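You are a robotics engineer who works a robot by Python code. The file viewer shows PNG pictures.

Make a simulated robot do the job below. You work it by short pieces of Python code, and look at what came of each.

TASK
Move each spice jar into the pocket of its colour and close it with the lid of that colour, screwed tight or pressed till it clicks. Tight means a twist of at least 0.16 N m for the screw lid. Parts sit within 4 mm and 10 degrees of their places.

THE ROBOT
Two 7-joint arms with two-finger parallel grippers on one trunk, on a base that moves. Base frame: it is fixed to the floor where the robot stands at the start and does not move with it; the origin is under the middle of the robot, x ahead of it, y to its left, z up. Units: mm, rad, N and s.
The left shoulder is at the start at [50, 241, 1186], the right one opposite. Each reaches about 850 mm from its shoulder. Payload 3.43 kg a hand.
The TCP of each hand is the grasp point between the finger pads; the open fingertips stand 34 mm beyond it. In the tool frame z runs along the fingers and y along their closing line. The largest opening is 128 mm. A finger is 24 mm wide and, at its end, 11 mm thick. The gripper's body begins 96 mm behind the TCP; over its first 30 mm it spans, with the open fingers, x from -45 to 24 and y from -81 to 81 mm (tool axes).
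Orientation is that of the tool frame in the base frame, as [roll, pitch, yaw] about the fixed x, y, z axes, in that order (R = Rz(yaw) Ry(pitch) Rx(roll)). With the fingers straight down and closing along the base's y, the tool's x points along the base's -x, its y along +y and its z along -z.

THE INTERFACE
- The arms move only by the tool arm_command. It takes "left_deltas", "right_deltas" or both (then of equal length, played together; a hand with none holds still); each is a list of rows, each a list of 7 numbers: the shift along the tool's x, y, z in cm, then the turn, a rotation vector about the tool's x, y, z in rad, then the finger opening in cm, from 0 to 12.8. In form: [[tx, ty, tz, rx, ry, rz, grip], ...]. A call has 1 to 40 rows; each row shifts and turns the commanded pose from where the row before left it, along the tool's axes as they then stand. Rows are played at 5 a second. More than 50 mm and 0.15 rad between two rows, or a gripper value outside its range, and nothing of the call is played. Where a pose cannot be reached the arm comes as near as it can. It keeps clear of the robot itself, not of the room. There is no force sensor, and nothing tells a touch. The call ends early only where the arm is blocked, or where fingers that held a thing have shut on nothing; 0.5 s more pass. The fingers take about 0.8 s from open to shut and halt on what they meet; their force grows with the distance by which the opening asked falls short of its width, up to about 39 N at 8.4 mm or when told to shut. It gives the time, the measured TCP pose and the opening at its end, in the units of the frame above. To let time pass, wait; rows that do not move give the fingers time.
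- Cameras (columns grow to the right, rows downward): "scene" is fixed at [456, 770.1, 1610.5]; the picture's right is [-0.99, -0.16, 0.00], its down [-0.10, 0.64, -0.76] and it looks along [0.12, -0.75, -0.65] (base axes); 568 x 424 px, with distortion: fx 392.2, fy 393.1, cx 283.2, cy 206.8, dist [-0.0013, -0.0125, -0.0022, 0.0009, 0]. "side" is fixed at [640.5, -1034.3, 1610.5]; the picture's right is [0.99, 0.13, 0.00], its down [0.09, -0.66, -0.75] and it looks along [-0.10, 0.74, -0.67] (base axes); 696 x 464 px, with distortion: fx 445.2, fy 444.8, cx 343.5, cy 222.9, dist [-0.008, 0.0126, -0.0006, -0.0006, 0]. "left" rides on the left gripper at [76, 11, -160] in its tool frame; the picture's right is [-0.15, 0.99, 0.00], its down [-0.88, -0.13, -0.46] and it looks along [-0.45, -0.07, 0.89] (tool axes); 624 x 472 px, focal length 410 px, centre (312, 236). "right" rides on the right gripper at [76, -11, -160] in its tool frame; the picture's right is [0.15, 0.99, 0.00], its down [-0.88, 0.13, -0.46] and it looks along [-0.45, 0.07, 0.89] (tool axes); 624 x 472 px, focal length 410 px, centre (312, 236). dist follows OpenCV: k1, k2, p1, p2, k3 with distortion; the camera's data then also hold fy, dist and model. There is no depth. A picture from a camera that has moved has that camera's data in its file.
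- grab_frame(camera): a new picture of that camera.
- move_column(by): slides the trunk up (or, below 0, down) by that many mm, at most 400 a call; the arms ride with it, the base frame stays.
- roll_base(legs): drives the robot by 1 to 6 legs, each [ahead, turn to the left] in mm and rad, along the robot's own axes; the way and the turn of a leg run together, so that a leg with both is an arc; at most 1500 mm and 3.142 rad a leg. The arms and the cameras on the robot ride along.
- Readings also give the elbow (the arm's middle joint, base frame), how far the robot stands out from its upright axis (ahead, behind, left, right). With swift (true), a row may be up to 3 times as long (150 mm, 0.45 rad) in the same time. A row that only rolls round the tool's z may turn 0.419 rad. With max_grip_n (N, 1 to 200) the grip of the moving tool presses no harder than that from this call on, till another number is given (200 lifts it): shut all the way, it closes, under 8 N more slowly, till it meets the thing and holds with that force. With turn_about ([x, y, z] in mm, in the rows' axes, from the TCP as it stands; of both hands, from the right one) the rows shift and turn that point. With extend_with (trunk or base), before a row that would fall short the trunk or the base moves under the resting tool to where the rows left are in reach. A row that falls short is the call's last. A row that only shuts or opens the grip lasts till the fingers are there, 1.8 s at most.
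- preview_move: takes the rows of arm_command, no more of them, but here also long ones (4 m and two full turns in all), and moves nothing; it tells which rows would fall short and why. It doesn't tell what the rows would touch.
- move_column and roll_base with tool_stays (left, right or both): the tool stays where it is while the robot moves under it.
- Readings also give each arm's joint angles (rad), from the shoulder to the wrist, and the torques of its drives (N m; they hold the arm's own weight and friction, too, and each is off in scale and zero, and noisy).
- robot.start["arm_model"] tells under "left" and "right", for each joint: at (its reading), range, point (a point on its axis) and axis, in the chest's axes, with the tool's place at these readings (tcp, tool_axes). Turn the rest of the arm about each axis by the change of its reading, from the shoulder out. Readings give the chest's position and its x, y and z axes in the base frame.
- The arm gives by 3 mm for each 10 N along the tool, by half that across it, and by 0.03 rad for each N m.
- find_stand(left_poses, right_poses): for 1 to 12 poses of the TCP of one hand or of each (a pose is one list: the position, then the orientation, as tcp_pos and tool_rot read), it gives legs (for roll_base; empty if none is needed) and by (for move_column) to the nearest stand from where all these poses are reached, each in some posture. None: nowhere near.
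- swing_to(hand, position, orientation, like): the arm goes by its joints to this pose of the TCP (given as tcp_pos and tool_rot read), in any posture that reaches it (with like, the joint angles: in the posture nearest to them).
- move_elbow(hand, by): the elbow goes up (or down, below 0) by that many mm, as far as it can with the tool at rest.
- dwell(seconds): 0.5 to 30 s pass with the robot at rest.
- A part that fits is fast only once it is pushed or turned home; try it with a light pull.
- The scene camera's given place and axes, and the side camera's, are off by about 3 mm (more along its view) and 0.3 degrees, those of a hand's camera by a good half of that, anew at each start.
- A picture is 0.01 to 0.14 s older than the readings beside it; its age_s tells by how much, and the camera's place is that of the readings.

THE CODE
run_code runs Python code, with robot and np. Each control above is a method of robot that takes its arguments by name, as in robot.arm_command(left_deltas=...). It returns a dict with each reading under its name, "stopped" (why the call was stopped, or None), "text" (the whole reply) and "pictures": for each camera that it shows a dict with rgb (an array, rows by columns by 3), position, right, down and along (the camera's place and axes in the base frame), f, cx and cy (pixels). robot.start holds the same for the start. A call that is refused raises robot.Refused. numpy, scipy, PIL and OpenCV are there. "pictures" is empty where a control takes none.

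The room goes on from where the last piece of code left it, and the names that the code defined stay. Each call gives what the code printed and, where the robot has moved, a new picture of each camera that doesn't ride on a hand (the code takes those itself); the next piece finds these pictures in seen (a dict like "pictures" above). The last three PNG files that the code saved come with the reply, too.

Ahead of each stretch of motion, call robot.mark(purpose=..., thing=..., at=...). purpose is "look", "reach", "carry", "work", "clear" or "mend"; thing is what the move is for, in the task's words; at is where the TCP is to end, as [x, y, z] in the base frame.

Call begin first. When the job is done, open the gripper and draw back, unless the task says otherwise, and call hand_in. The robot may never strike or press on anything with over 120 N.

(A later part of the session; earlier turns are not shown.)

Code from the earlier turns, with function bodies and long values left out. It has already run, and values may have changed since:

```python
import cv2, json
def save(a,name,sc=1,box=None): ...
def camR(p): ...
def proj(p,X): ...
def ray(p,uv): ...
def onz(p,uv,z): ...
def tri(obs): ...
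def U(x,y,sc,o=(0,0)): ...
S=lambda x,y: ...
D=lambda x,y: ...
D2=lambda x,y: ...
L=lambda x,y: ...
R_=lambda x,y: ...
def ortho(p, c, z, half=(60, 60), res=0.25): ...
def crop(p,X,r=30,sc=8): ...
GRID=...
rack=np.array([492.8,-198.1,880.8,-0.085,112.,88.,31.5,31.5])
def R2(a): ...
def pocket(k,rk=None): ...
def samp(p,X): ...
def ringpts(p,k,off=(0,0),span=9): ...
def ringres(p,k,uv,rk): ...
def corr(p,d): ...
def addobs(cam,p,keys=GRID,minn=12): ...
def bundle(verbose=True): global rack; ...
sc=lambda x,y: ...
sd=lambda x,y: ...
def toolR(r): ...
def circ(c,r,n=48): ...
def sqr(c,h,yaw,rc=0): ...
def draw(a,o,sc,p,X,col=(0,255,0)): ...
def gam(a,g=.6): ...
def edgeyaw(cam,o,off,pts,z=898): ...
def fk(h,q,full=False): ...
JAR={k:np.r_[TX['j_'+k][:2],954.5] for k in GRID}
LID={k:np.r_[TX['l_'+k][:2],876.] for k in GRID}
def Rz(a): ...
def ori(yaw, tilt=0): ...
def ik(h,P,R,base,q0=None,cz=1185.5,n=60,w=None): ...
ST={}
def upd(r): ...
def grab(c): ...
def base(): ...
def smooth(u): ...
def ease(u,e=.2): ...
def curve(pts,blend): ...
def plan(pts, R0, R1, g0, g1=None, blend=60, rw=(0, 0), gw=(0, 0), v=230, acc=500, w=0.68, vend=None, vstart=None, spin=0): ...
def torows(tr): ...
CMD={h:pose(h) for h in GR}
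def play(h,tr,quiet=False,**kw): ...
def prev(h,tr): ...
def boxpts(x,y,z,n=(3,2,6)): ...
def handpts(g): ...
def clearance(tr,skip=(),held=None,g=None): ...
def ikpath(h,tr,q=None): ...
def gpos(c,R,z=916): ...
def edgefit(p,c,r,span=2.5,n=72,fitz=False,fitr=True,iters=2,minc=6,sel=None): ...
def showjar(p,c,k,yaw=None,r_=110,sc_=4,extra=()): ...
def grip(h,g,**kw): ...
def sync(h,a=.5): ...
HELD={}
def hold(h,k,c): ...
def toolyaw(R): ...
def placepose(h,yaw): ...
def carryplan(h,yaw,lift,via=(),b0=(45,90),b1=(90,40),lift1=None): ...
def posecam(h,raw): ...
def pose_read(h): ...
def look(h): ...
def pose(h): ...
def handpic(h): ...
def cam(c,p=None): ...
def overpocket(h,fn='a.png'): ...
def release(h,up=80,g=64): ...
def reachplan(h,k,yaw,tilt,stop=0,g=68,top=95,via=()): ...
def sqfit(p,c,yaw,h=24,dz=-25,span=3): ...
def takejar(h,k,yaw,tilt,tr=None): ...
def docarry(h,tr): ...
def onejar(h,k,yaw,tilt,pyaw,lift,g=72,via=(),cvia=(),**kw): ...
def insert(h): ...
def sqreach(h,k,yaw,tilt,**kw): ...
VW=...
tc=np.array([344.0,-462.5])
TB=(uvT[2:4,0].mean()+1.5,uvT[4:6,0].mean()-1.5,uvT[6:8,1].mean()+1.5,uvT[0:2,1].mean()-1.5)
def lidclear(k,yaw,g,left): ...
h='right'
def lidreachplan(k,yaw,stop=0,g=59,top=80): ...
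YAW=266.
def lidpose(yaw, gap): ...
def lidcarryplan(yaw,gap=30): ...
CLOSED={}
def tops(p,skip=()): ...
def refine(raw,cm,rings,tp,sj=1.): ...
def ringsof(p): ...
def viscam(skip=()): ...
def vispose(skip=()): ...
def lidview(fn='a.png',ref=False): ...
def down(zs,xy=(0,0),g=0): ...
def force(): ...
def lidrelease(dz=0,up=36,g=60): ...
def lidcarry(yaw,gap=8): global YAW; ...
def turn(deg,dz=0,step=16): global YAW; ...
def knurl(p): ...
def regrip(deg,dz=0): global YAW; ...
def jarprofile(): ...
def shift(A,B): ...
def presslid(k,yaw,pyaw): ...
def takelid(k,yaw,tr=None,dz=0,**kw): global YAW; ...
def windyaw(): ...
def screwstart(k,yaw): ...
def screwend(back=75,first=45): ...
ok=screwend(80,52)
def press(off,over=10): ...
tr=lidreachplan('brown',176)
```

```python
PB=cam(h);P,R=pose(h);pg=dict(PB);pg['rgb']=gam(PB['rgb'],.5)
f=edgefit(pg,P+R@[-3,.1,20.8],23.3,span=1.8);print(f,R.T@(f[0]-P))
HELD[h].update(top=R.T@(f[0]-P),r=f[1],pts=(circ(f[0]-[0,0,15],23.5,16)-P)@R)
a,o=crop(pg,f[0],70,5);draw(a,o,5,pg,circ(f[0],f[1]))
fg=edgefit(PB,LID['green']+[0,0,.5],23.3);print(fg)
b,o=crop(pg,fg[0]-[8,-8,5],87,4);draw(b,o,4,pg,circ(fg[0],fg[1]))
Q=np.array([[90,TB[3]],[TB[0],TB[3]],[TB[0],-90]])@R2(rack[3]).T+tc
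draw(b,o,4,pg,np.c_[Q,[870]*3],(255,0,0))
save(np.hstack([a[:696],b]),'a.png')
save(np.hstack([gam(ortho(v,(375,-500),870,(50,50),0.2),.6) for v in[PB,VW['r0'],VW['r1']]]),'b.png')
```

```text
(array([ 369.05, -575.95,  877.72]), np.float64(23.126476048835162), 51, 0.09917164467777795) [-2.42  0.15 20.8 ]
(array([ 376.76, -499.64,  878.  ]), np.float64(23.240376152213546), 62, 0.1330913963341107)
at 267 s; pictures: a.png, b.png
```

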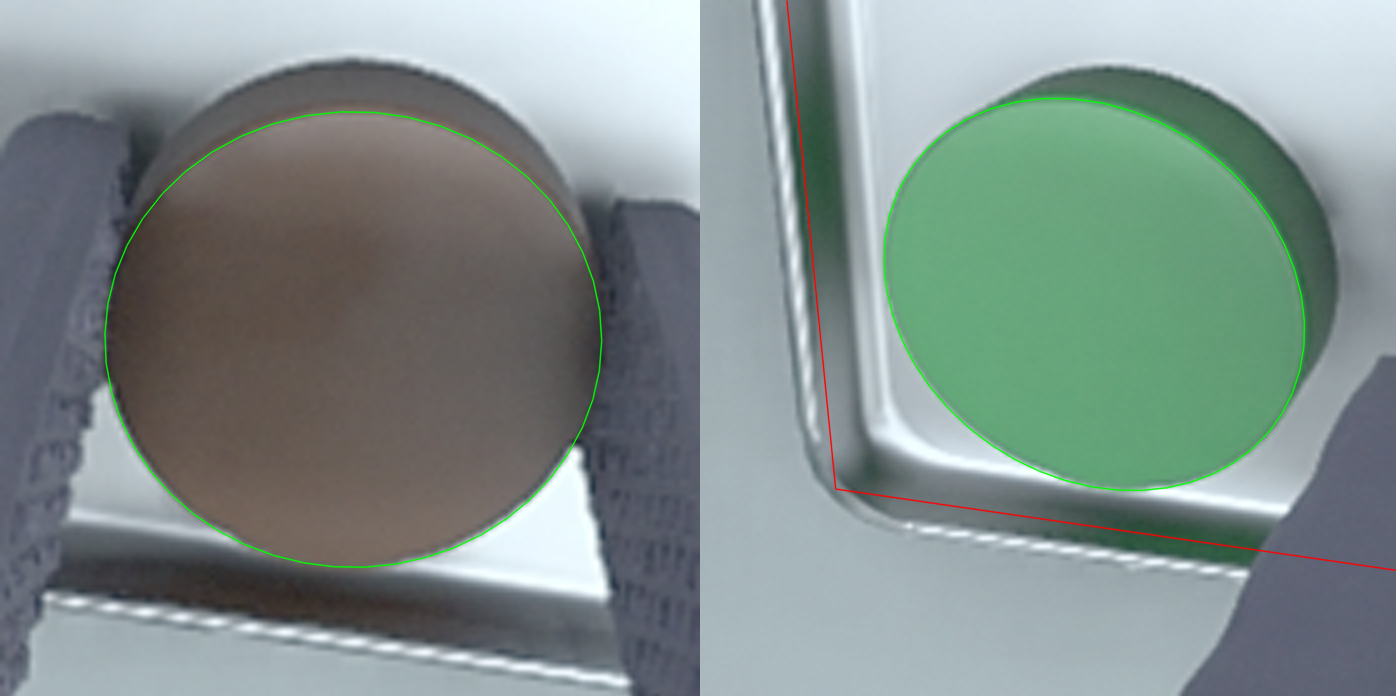

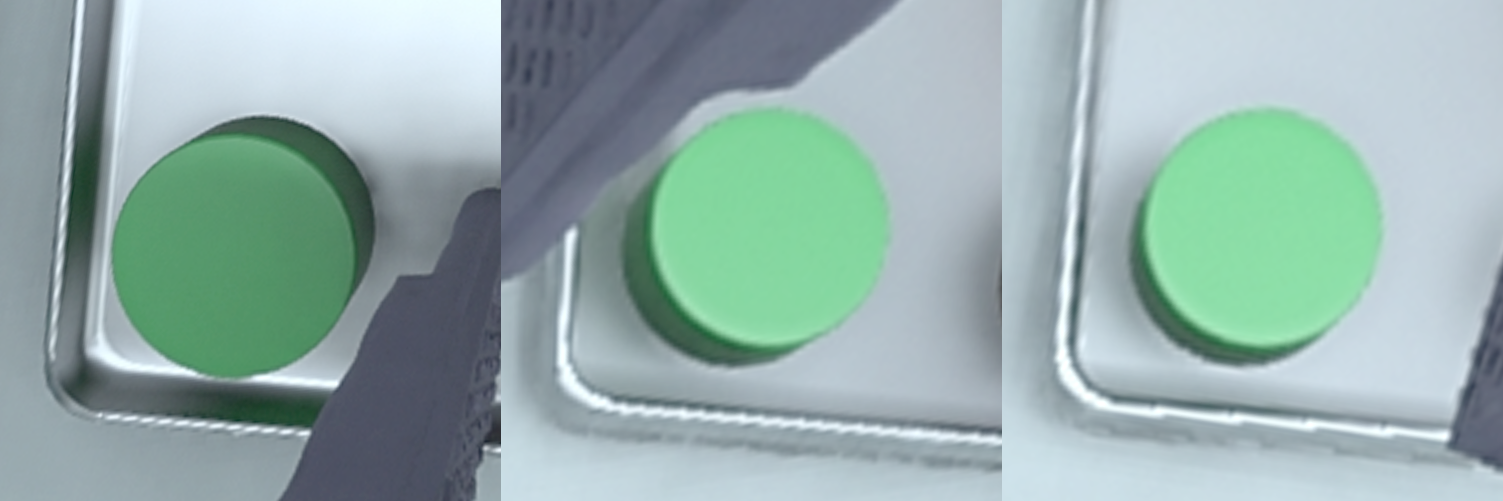

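```python
HELD[h]['top'][0]=-2.2
ok,up=press(lidcarry(176));assert ok
lidrelease(-up-.7);sync(h,.3)
GL=np.array([376.8,-499.8,878.])
LID['green'][:2]=GL[:2]+7*ori(130)[:2,0]
tr=lidreachplan('green',130,stop=20,g=55)
assert clearance(tr)[0]>12 and 'every row' in prev(h,tr)
play(h,tr);YAW=130.
p=cam(h);f=edgefit(p,GL,23.3);P,R=pose(h);print(f,R.T@(f[0]-P))
b,o=crop(p,GL,100,6);b=gam(b,.7)
for sg in(-1,1):
    Q=np.array([[-12,27.5,0],[12,27.5,0],[12,38.5,0],[-12,38.5,0],[-12,27.5,0]])*[1,sg,1]
    W=P+Q@R.T;W[:,2]=872.5;draw(b,o,6,p,W,(255,0,0))
save(b,'c.png')
```

```text
plan 11 (np.float64(6.0), 'brown', 9) (array([1.46, 0.5 , 0.87, 0.19, 1.25, 0.25, 2.15]), np.float64(0.0)) every row is in reach
right 10 rows t 269.2 P [ 427.24 -367.5  1004.21] err [ 0.02  1.34 -0.89] rerr [0.96 0.53 0.06] w 45.9 q [ 1.46  1.64 -1.25  2.33 -1.42  1.72  0.85]
 vis (21, 1) TCP-cmd [ 0.68  0.82 -1.1 ] lid slip [-0.27 -0.   -0.  ] [23.16 54.  ] lid-jar [ 0.68  0.83 21.9 ] F [0. 0. 0.] t7 -0.07
 vis (18, 1) TCP-cmd [0.4  0.7  8.87] lid slip [-0.28 -0.05 -0.  ] [23.16 55.  ] lid-jar [-0.05  0.08  2.17] F [  5.5   2.2 -26.7] t7 0.02
 vis (19, 1) TCP-cmd [ 0.65  0.42 -1.12] lid slip [-0.36  0.02 -0.  ] [23.24 44.  ] lid-jar [ 0.16 -0.14  7.85] F [-0.1 -0.2  4.2] t7 -0.03
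lifted 5.7 jar stayed behind by (np.float64(0.0), 0.5202763080596924)
right 5 rows t 273.0 P [ 427.5  -369.03 1020.95] err [0.76 0.39 0.25] rerr [ 0.91 -4.24 -0.15] w 59.8 q [ 1.46  1.64 -1.19  2.32 -1.38  1.76  0.85]
closed brown (20, 1) [ 0.73 -0.04 80.09] [23.21 54.    0.21]
plan 11 (np.float64(24.3), 'brown', 0) (array([1.52, 0.51, 1.2 , 0.2 , 1.34, 0.23, 1.91]), np.float64(0.0)) every row is in reach
right 10 rows t 275.4 P [ 382.08 -504.95  919.24] err [ 0.78  0.21 -0.26] rerr [4.81 5.18 0.73] w 57.0 q [ 1.38  2.01 -1.55  2.15 -1.58  1.4   1.09]
(array([ 376.89, -499.4 ,  878.  ]), np.float64(23.24785753525544), 66, 0.10665949201275993) [-7.3   0.36 41.29]
at 275 s; pictures: scene, side, a.png, c.png
```

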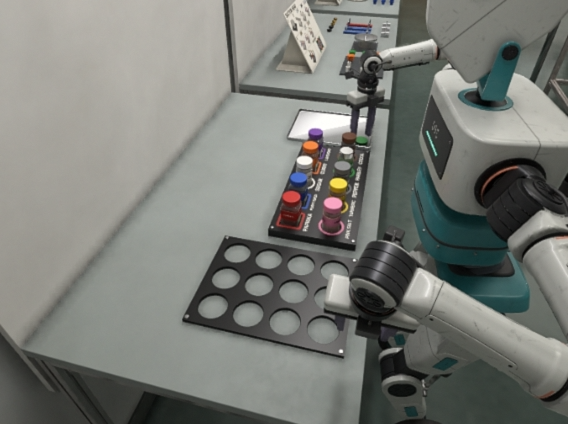

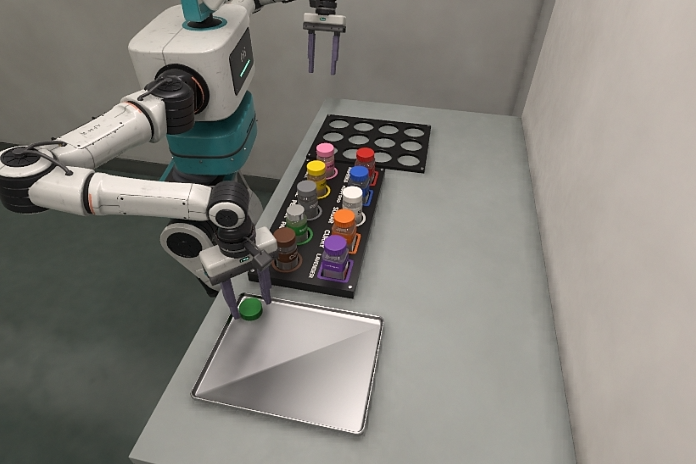

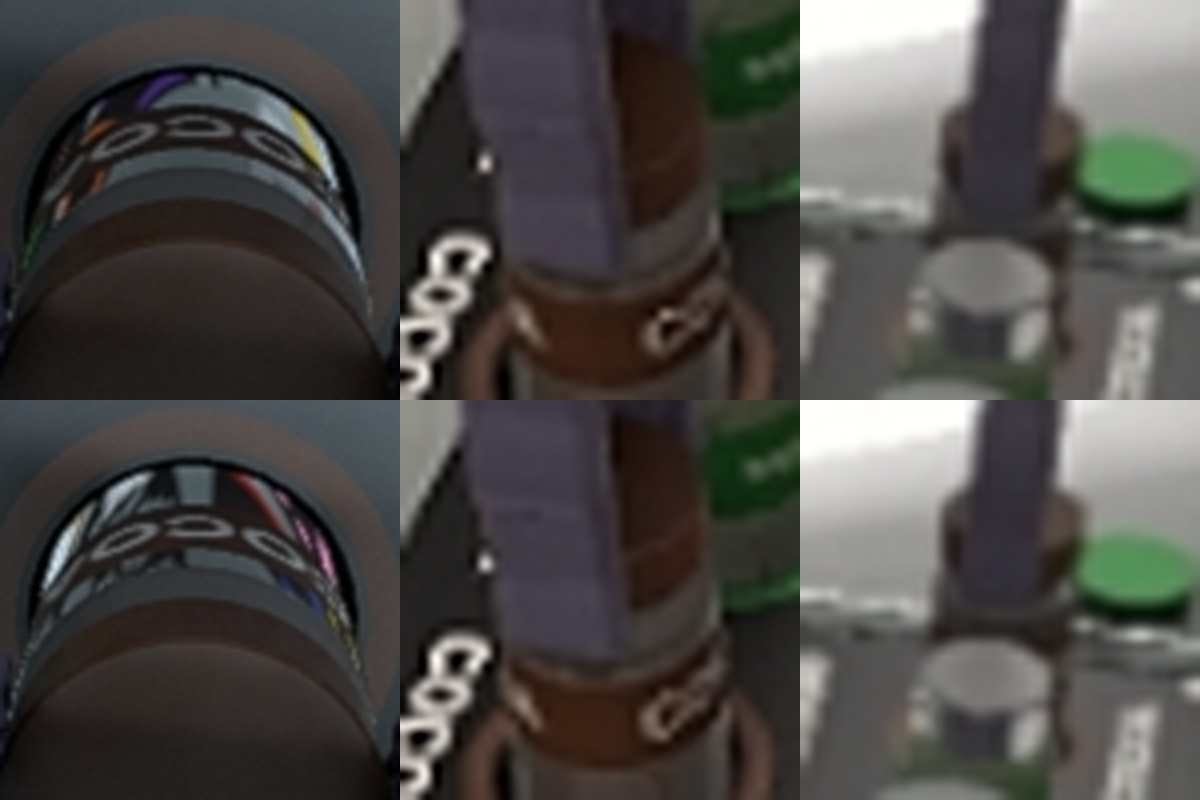

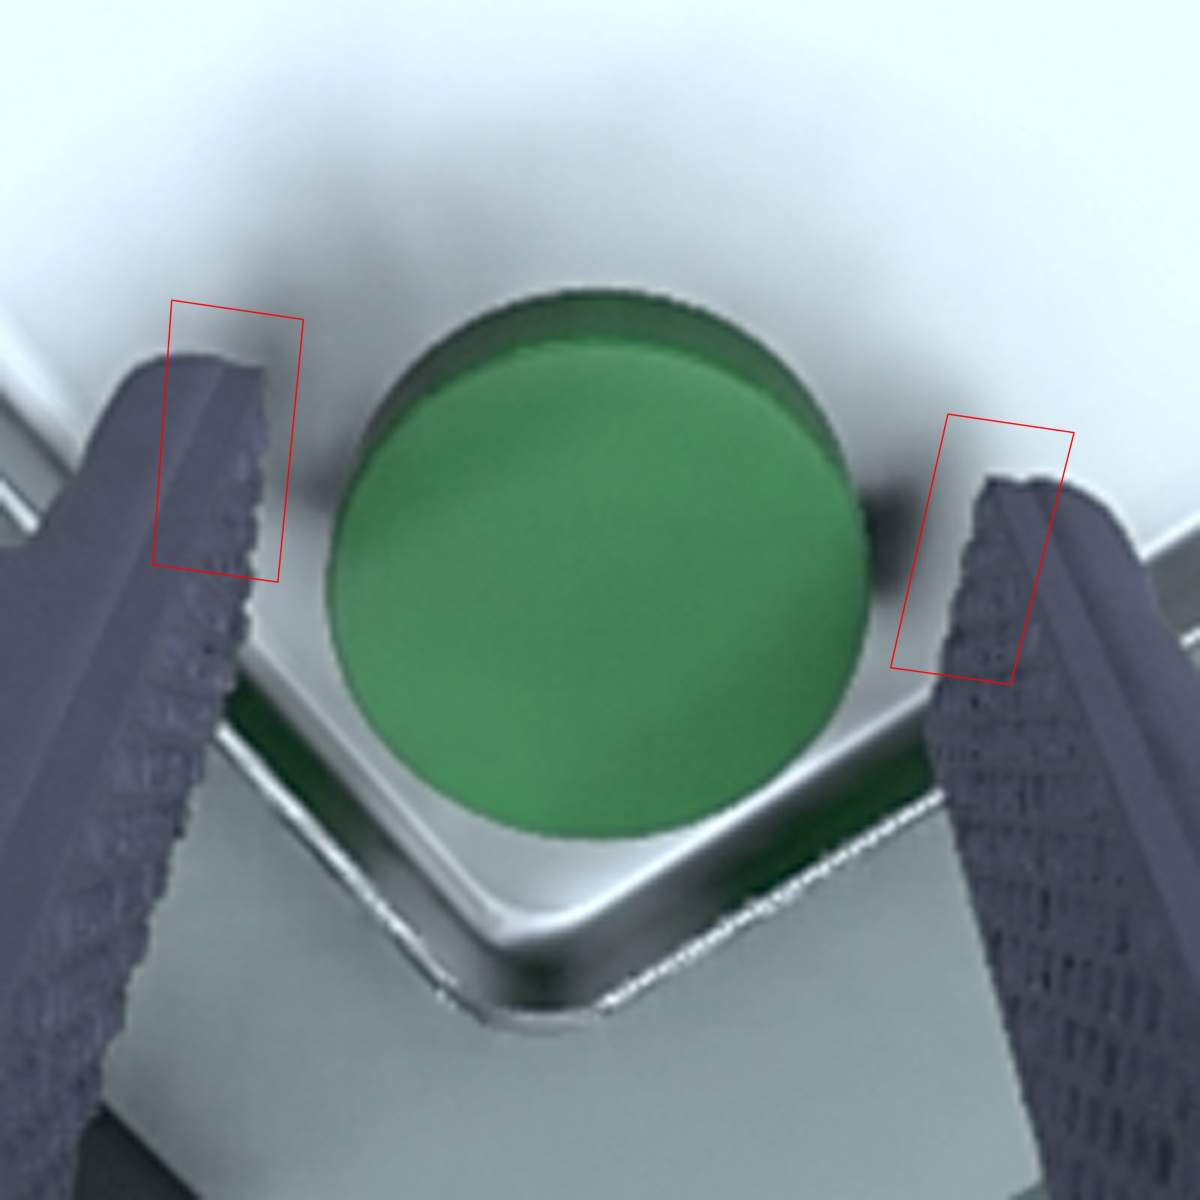

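```python
P,R=CMD[h];G=P+[0,0,-19]-.5*R[:,0]
tr=plan([P,G],R,R,55,acc=400)
r=play(h,tr+[(G,R,0.)])
P,R=pose(h);p=cam(h);zi=22.2+.4*(P[2]-G[2]);f=edgefit(p,P+R@[-6.8,.1,zi],23.3,span=2.2)
HELD[h]=dict(k='green',top=R.T@(f[0]-P),R=R,r=f[1],pts=(circ(f[0]-[0,0,15],23.5,16)-P)@R)
print(f,HELD[h]['top']);sync(h,.3);save(p['rgb'],'b.png')
assert f[2]>45 and 44<ST['right_gripper_width']<48
off=lidcarry(150)
```

```text
right 4 rows t 277.3 P [ 380.44 -504.54  899.32] err [-0.54  0.24 -1.18] rerr [5.4  5.05 0.68] w 45.5 q [ 1.35  2.   -1.61  2.14 -1.61  1.33  1.09]
(array([ 375.9 , -499.31,  877.64]), np.float64(23.180901846644147), 62, 0.10927369522549668) [-6.77  0.1  21.73]
plan 11 (np.float64(6.0), 'green', 9) (array([1.58, 0.54, 0.97, 0.14, 1.24, 0.13, 1.34]), np.float64(0.0)) every row is in reach
right 10 rows t 279.7 P [ 437.65 -286.26 1005.35] err [ 1.17 -0.37 -0.63] rerr [ 1.49 -0.34  1.44] w 45.5 q [ 1.43  1.34 -1.19  2.37 -1.41  1.76  1.64]
 vis (41, 2) TCP-cmd [ 1.28 -0.33 -0.98] lid slip [-0.08  0.05  0.  ] [23.16 61.  ] lid-jar [ 1.29 -0.31 22.02] F [0. 0. 0.] t7 -0.04
at 280 s; pictures: scene, side, b.png, a.png
```

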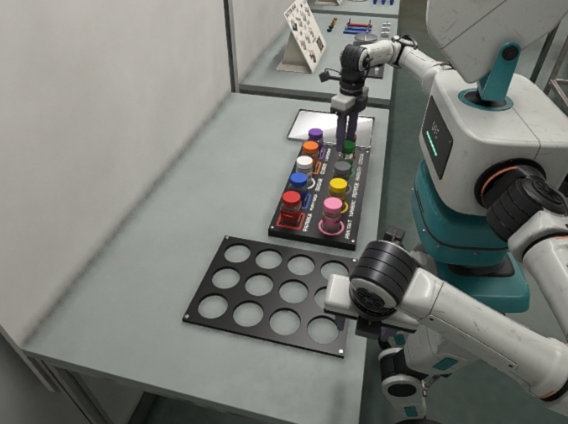

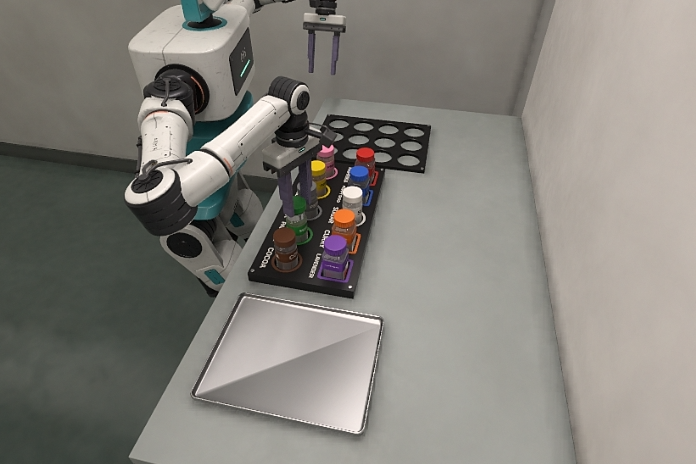

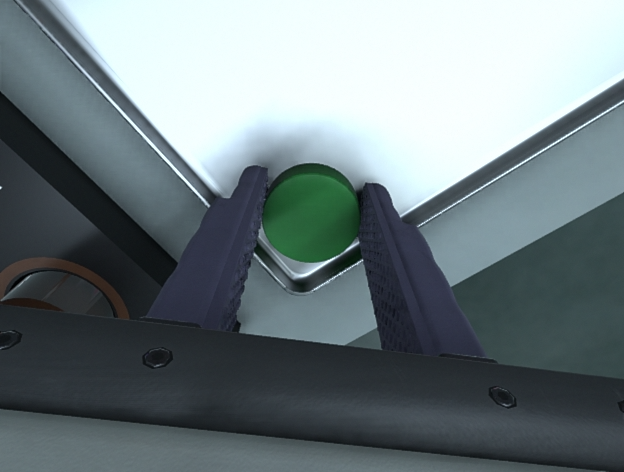

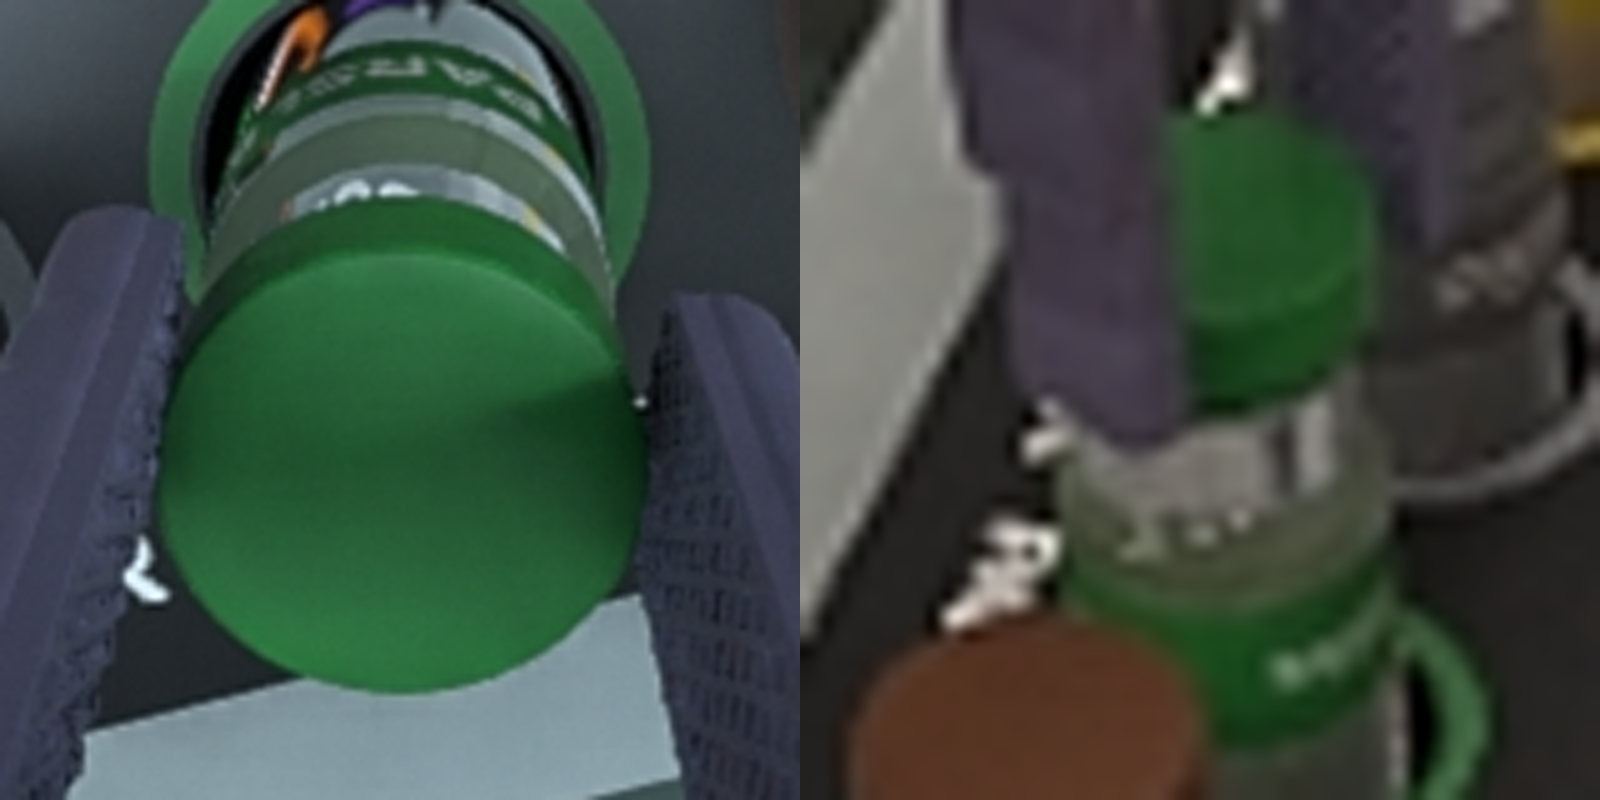

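```python
ok,up=press(off);assert ok
P,R=CMD[h];P1=P+[0,0,-up-.7];E=P1+[0,-90,125]
tr=[(P,R,0),(P1,R,0)]+plan([P1,P1+[0,0,95],E],R,R,60,100,blend=[(50,90)],gw=(45,0),acc=700)
print(clearance(tr,skip=['green']),prev(h,tr));assert 'every row' in prev(h,tr)
robot.mark(purpose='clear',thing='green lid',at=E.tolist())
play(h,tr)
CLOSED['green']=JAR['green']+[0,0,2.4]
P,R,pv,n=vispose();sd_,sc_=cam('side'),cam('scene')
for k in GRID:
    o=[];txt=''
    for nm,p in(('hand',pv),('side',sd_),('scene',sc_)):
        f=edgefit(p,CLOSED[k],23.3,span=3,minc=2)
        if f[2]>=(45 if nm=='hand' else 28) and abs(f[1]-23.3)<.9: o.append((p,proj(p,f[0])));txt+=f' {nm} {(f[0]-pocket(k))[:2]}'
    print(k,'at release',(CLOSED[k]-pocket(k))[:2],txt,'z',round(tri(o)[0][2],1) if len(o)>1 else '')
save(np.hstack([cv2.resize(sd_['rgb'][130:305,235:405],None,fx=5,fy=5,interpolation=cv2.INTER_CUBIC),cv2.resize(sc_['rgb'][122:247,260:385],None,fx=7,fy=7,interpolation=cv2.INTER_CUBIC)]),'b.png')
save(pv['rgb'],'c.png',1.5)
```

```text
vis (36, 2) TCP-cmd [ 0.87 -0.21  9.36] lid slip [-0.08  0.09  0.  ] [23.25 56.  ] lid-jar [ 0.01 -0.01  2.53] F [  2.9   1.9 -29.5] t7 0.01
 vis (37, 2) TCP-cmd [ 0.9  -0.42 -0.76] lid slip [-0.09  0.06  0.  ] [23.22 62.  ] lid-jar [ 0.03 -0.21  8.43] F [0.7 0.9 1. ] t7 0.03
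lifted 5.9 jar stayed behind by (np.float64(0.0), 0.9913625121116638)
(np.float64(18.3), 'brown', 2) every row is in reach
right 8 rows t 284.4 P [ 435.31 -375.13 1111.15] err [-0.26  0.54  0.57] rerr [-0.66  1.38  4.28] w 99.9 q [ 2.34  1.49 -1.77  2.14 -1.18  2.01  1.33]
pink at release [ 1.35 -0.31]  side [1.73 0.38] scene [ 1.3 -0.8] z 964.1
yellow at release [-0.27  0.08]  side [0.11 0.58] scene [ 0.01 -0.76] z 964.2
grey at release [0.41 0.11]  hand [0.05 0.46] side [0.24 0.61] scene [-0.15 -0.02] z 963.9
green at release [-1.01 -0.84]  side [-1.15 -0.36] z 
brown at release [ 0.73 -0.04]  hand [0.76 0.17] side [1.1  0.29] scene [1.19 0.64] z 963.6
red at release [-0.62  0.1 ]  scene [-0.54 -0.33] z 
blue at release [-0.41  0.08]  side [0.14 0.54] scene [-0.1  -1.12] z 964.3
white at release [ 1.09 -0.35]  hand [ 0.95 -0.08] side [1.16 0.09] scene [ 0.61 -1.32] z 964.2
orange at release [-0.2  -0.19]  hand [-0.    0.17] side [-0.05  0.3 ] z 963.9
purple at release [0.12 0.14]  side [0.06 0.48] z
at 284 s; pictures: scene, side, a.png, b.png, c.png
```

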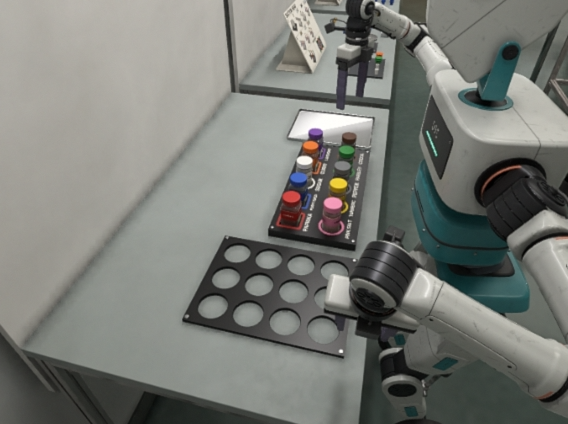

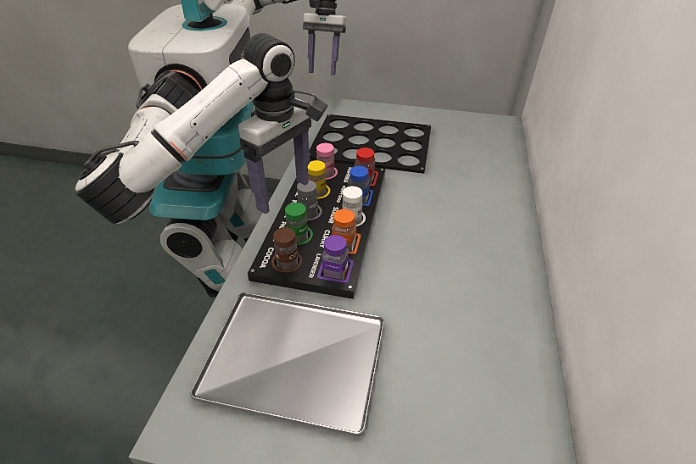

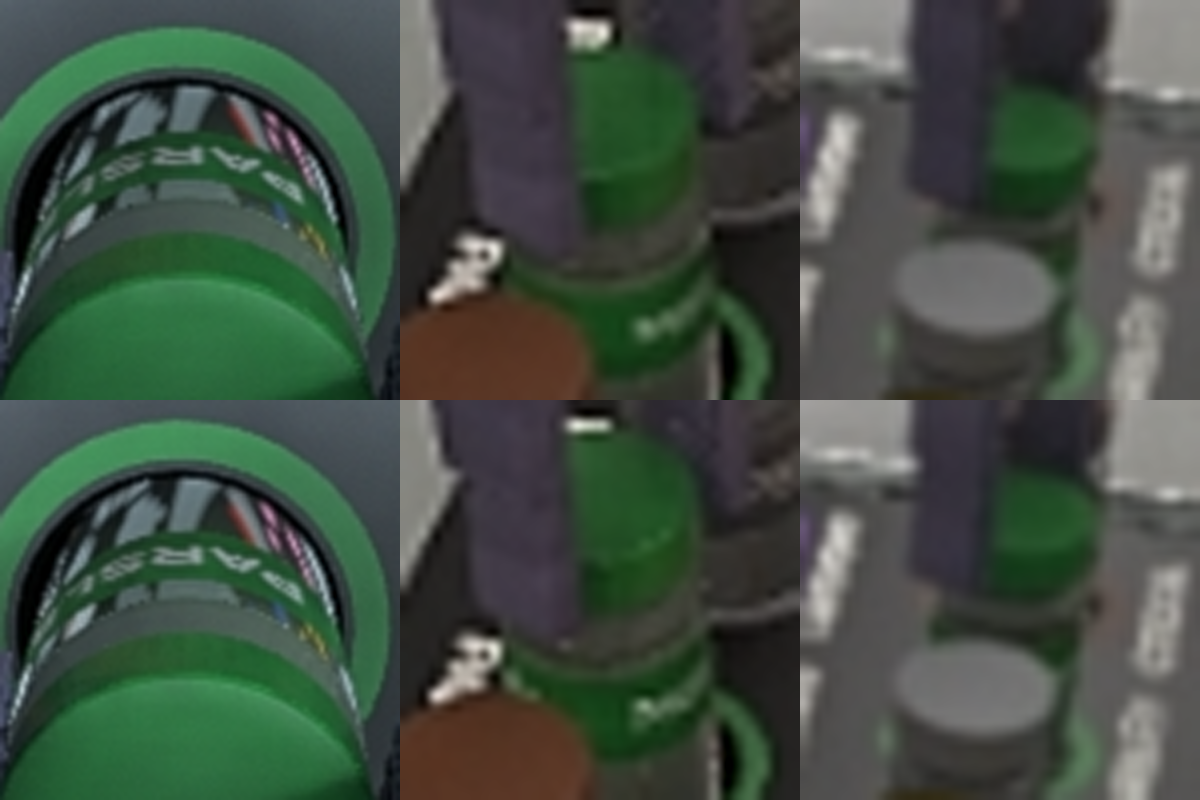

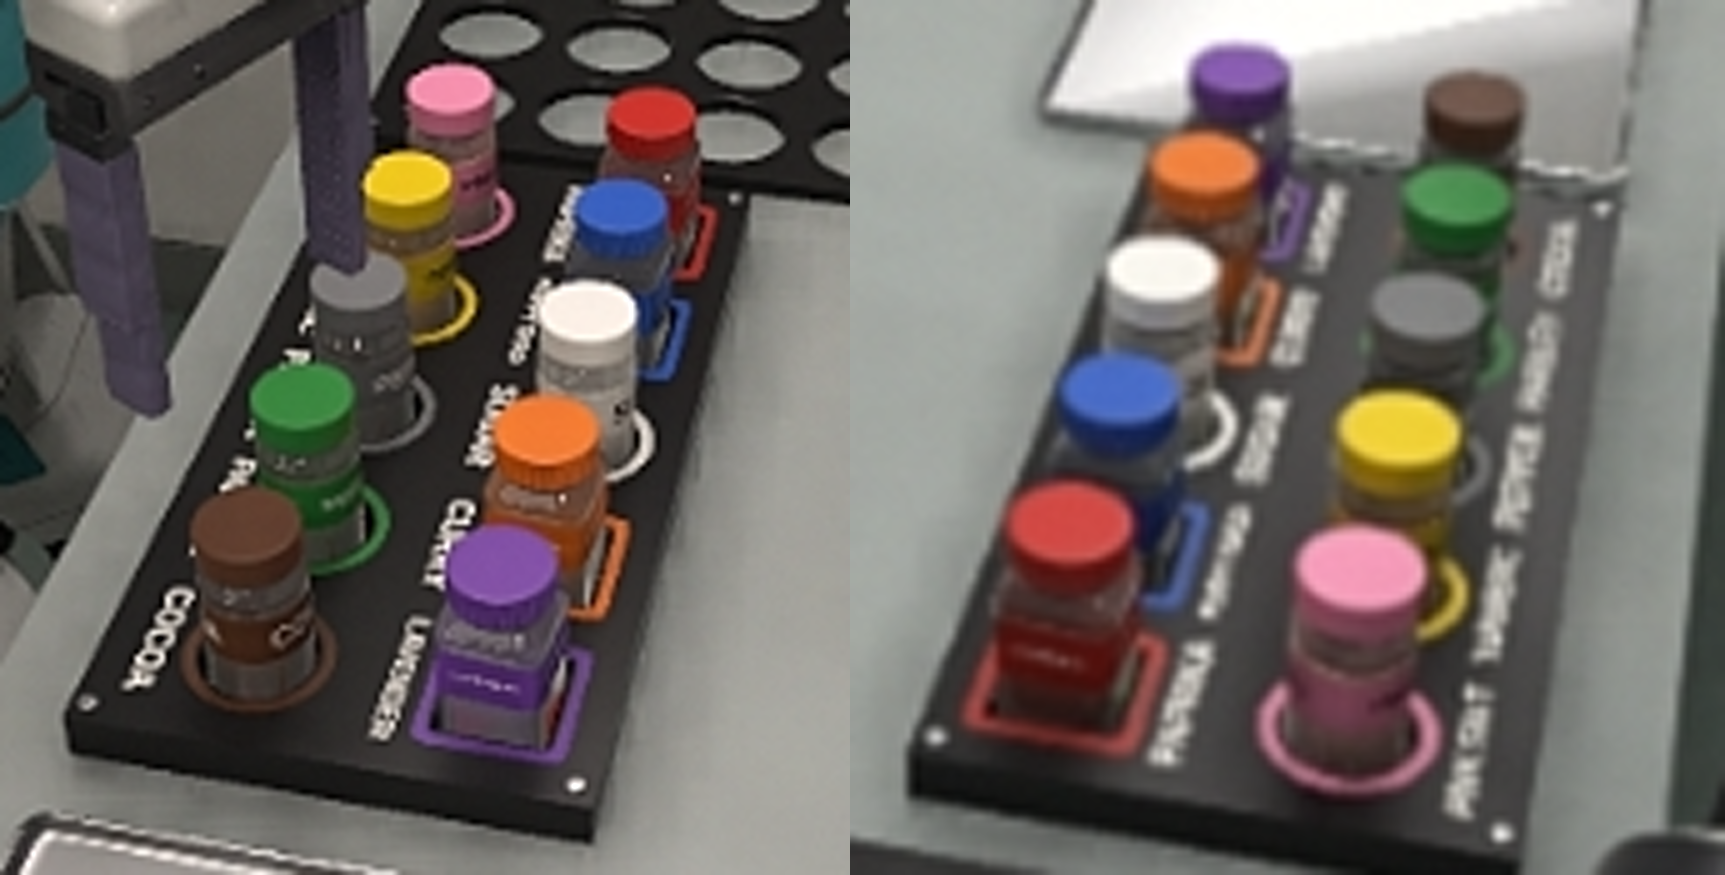

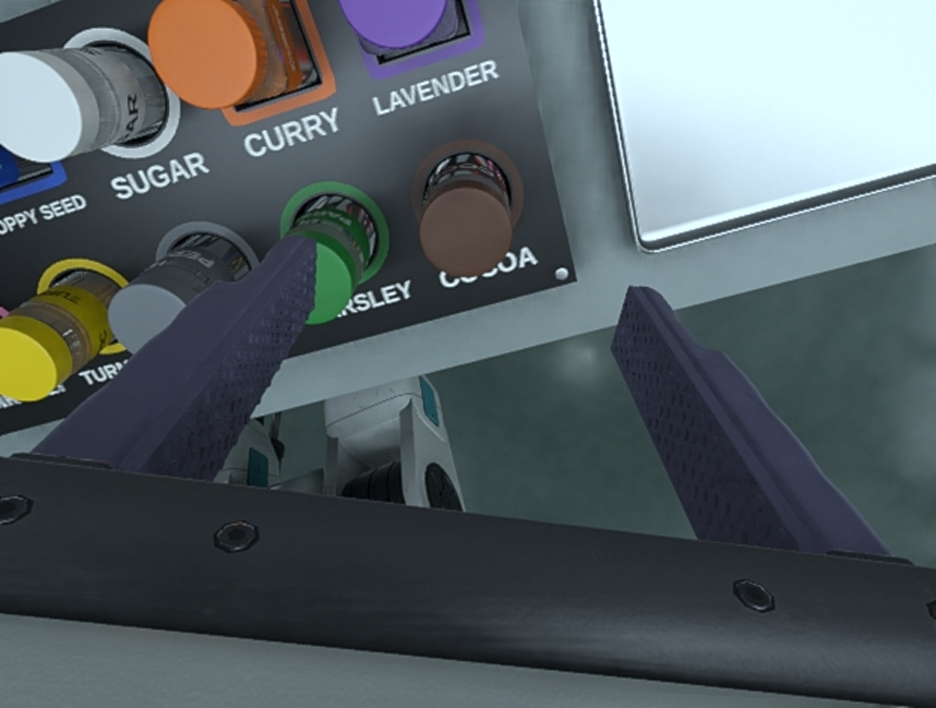

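Request:
hand_in()

```text
Handed in.
```

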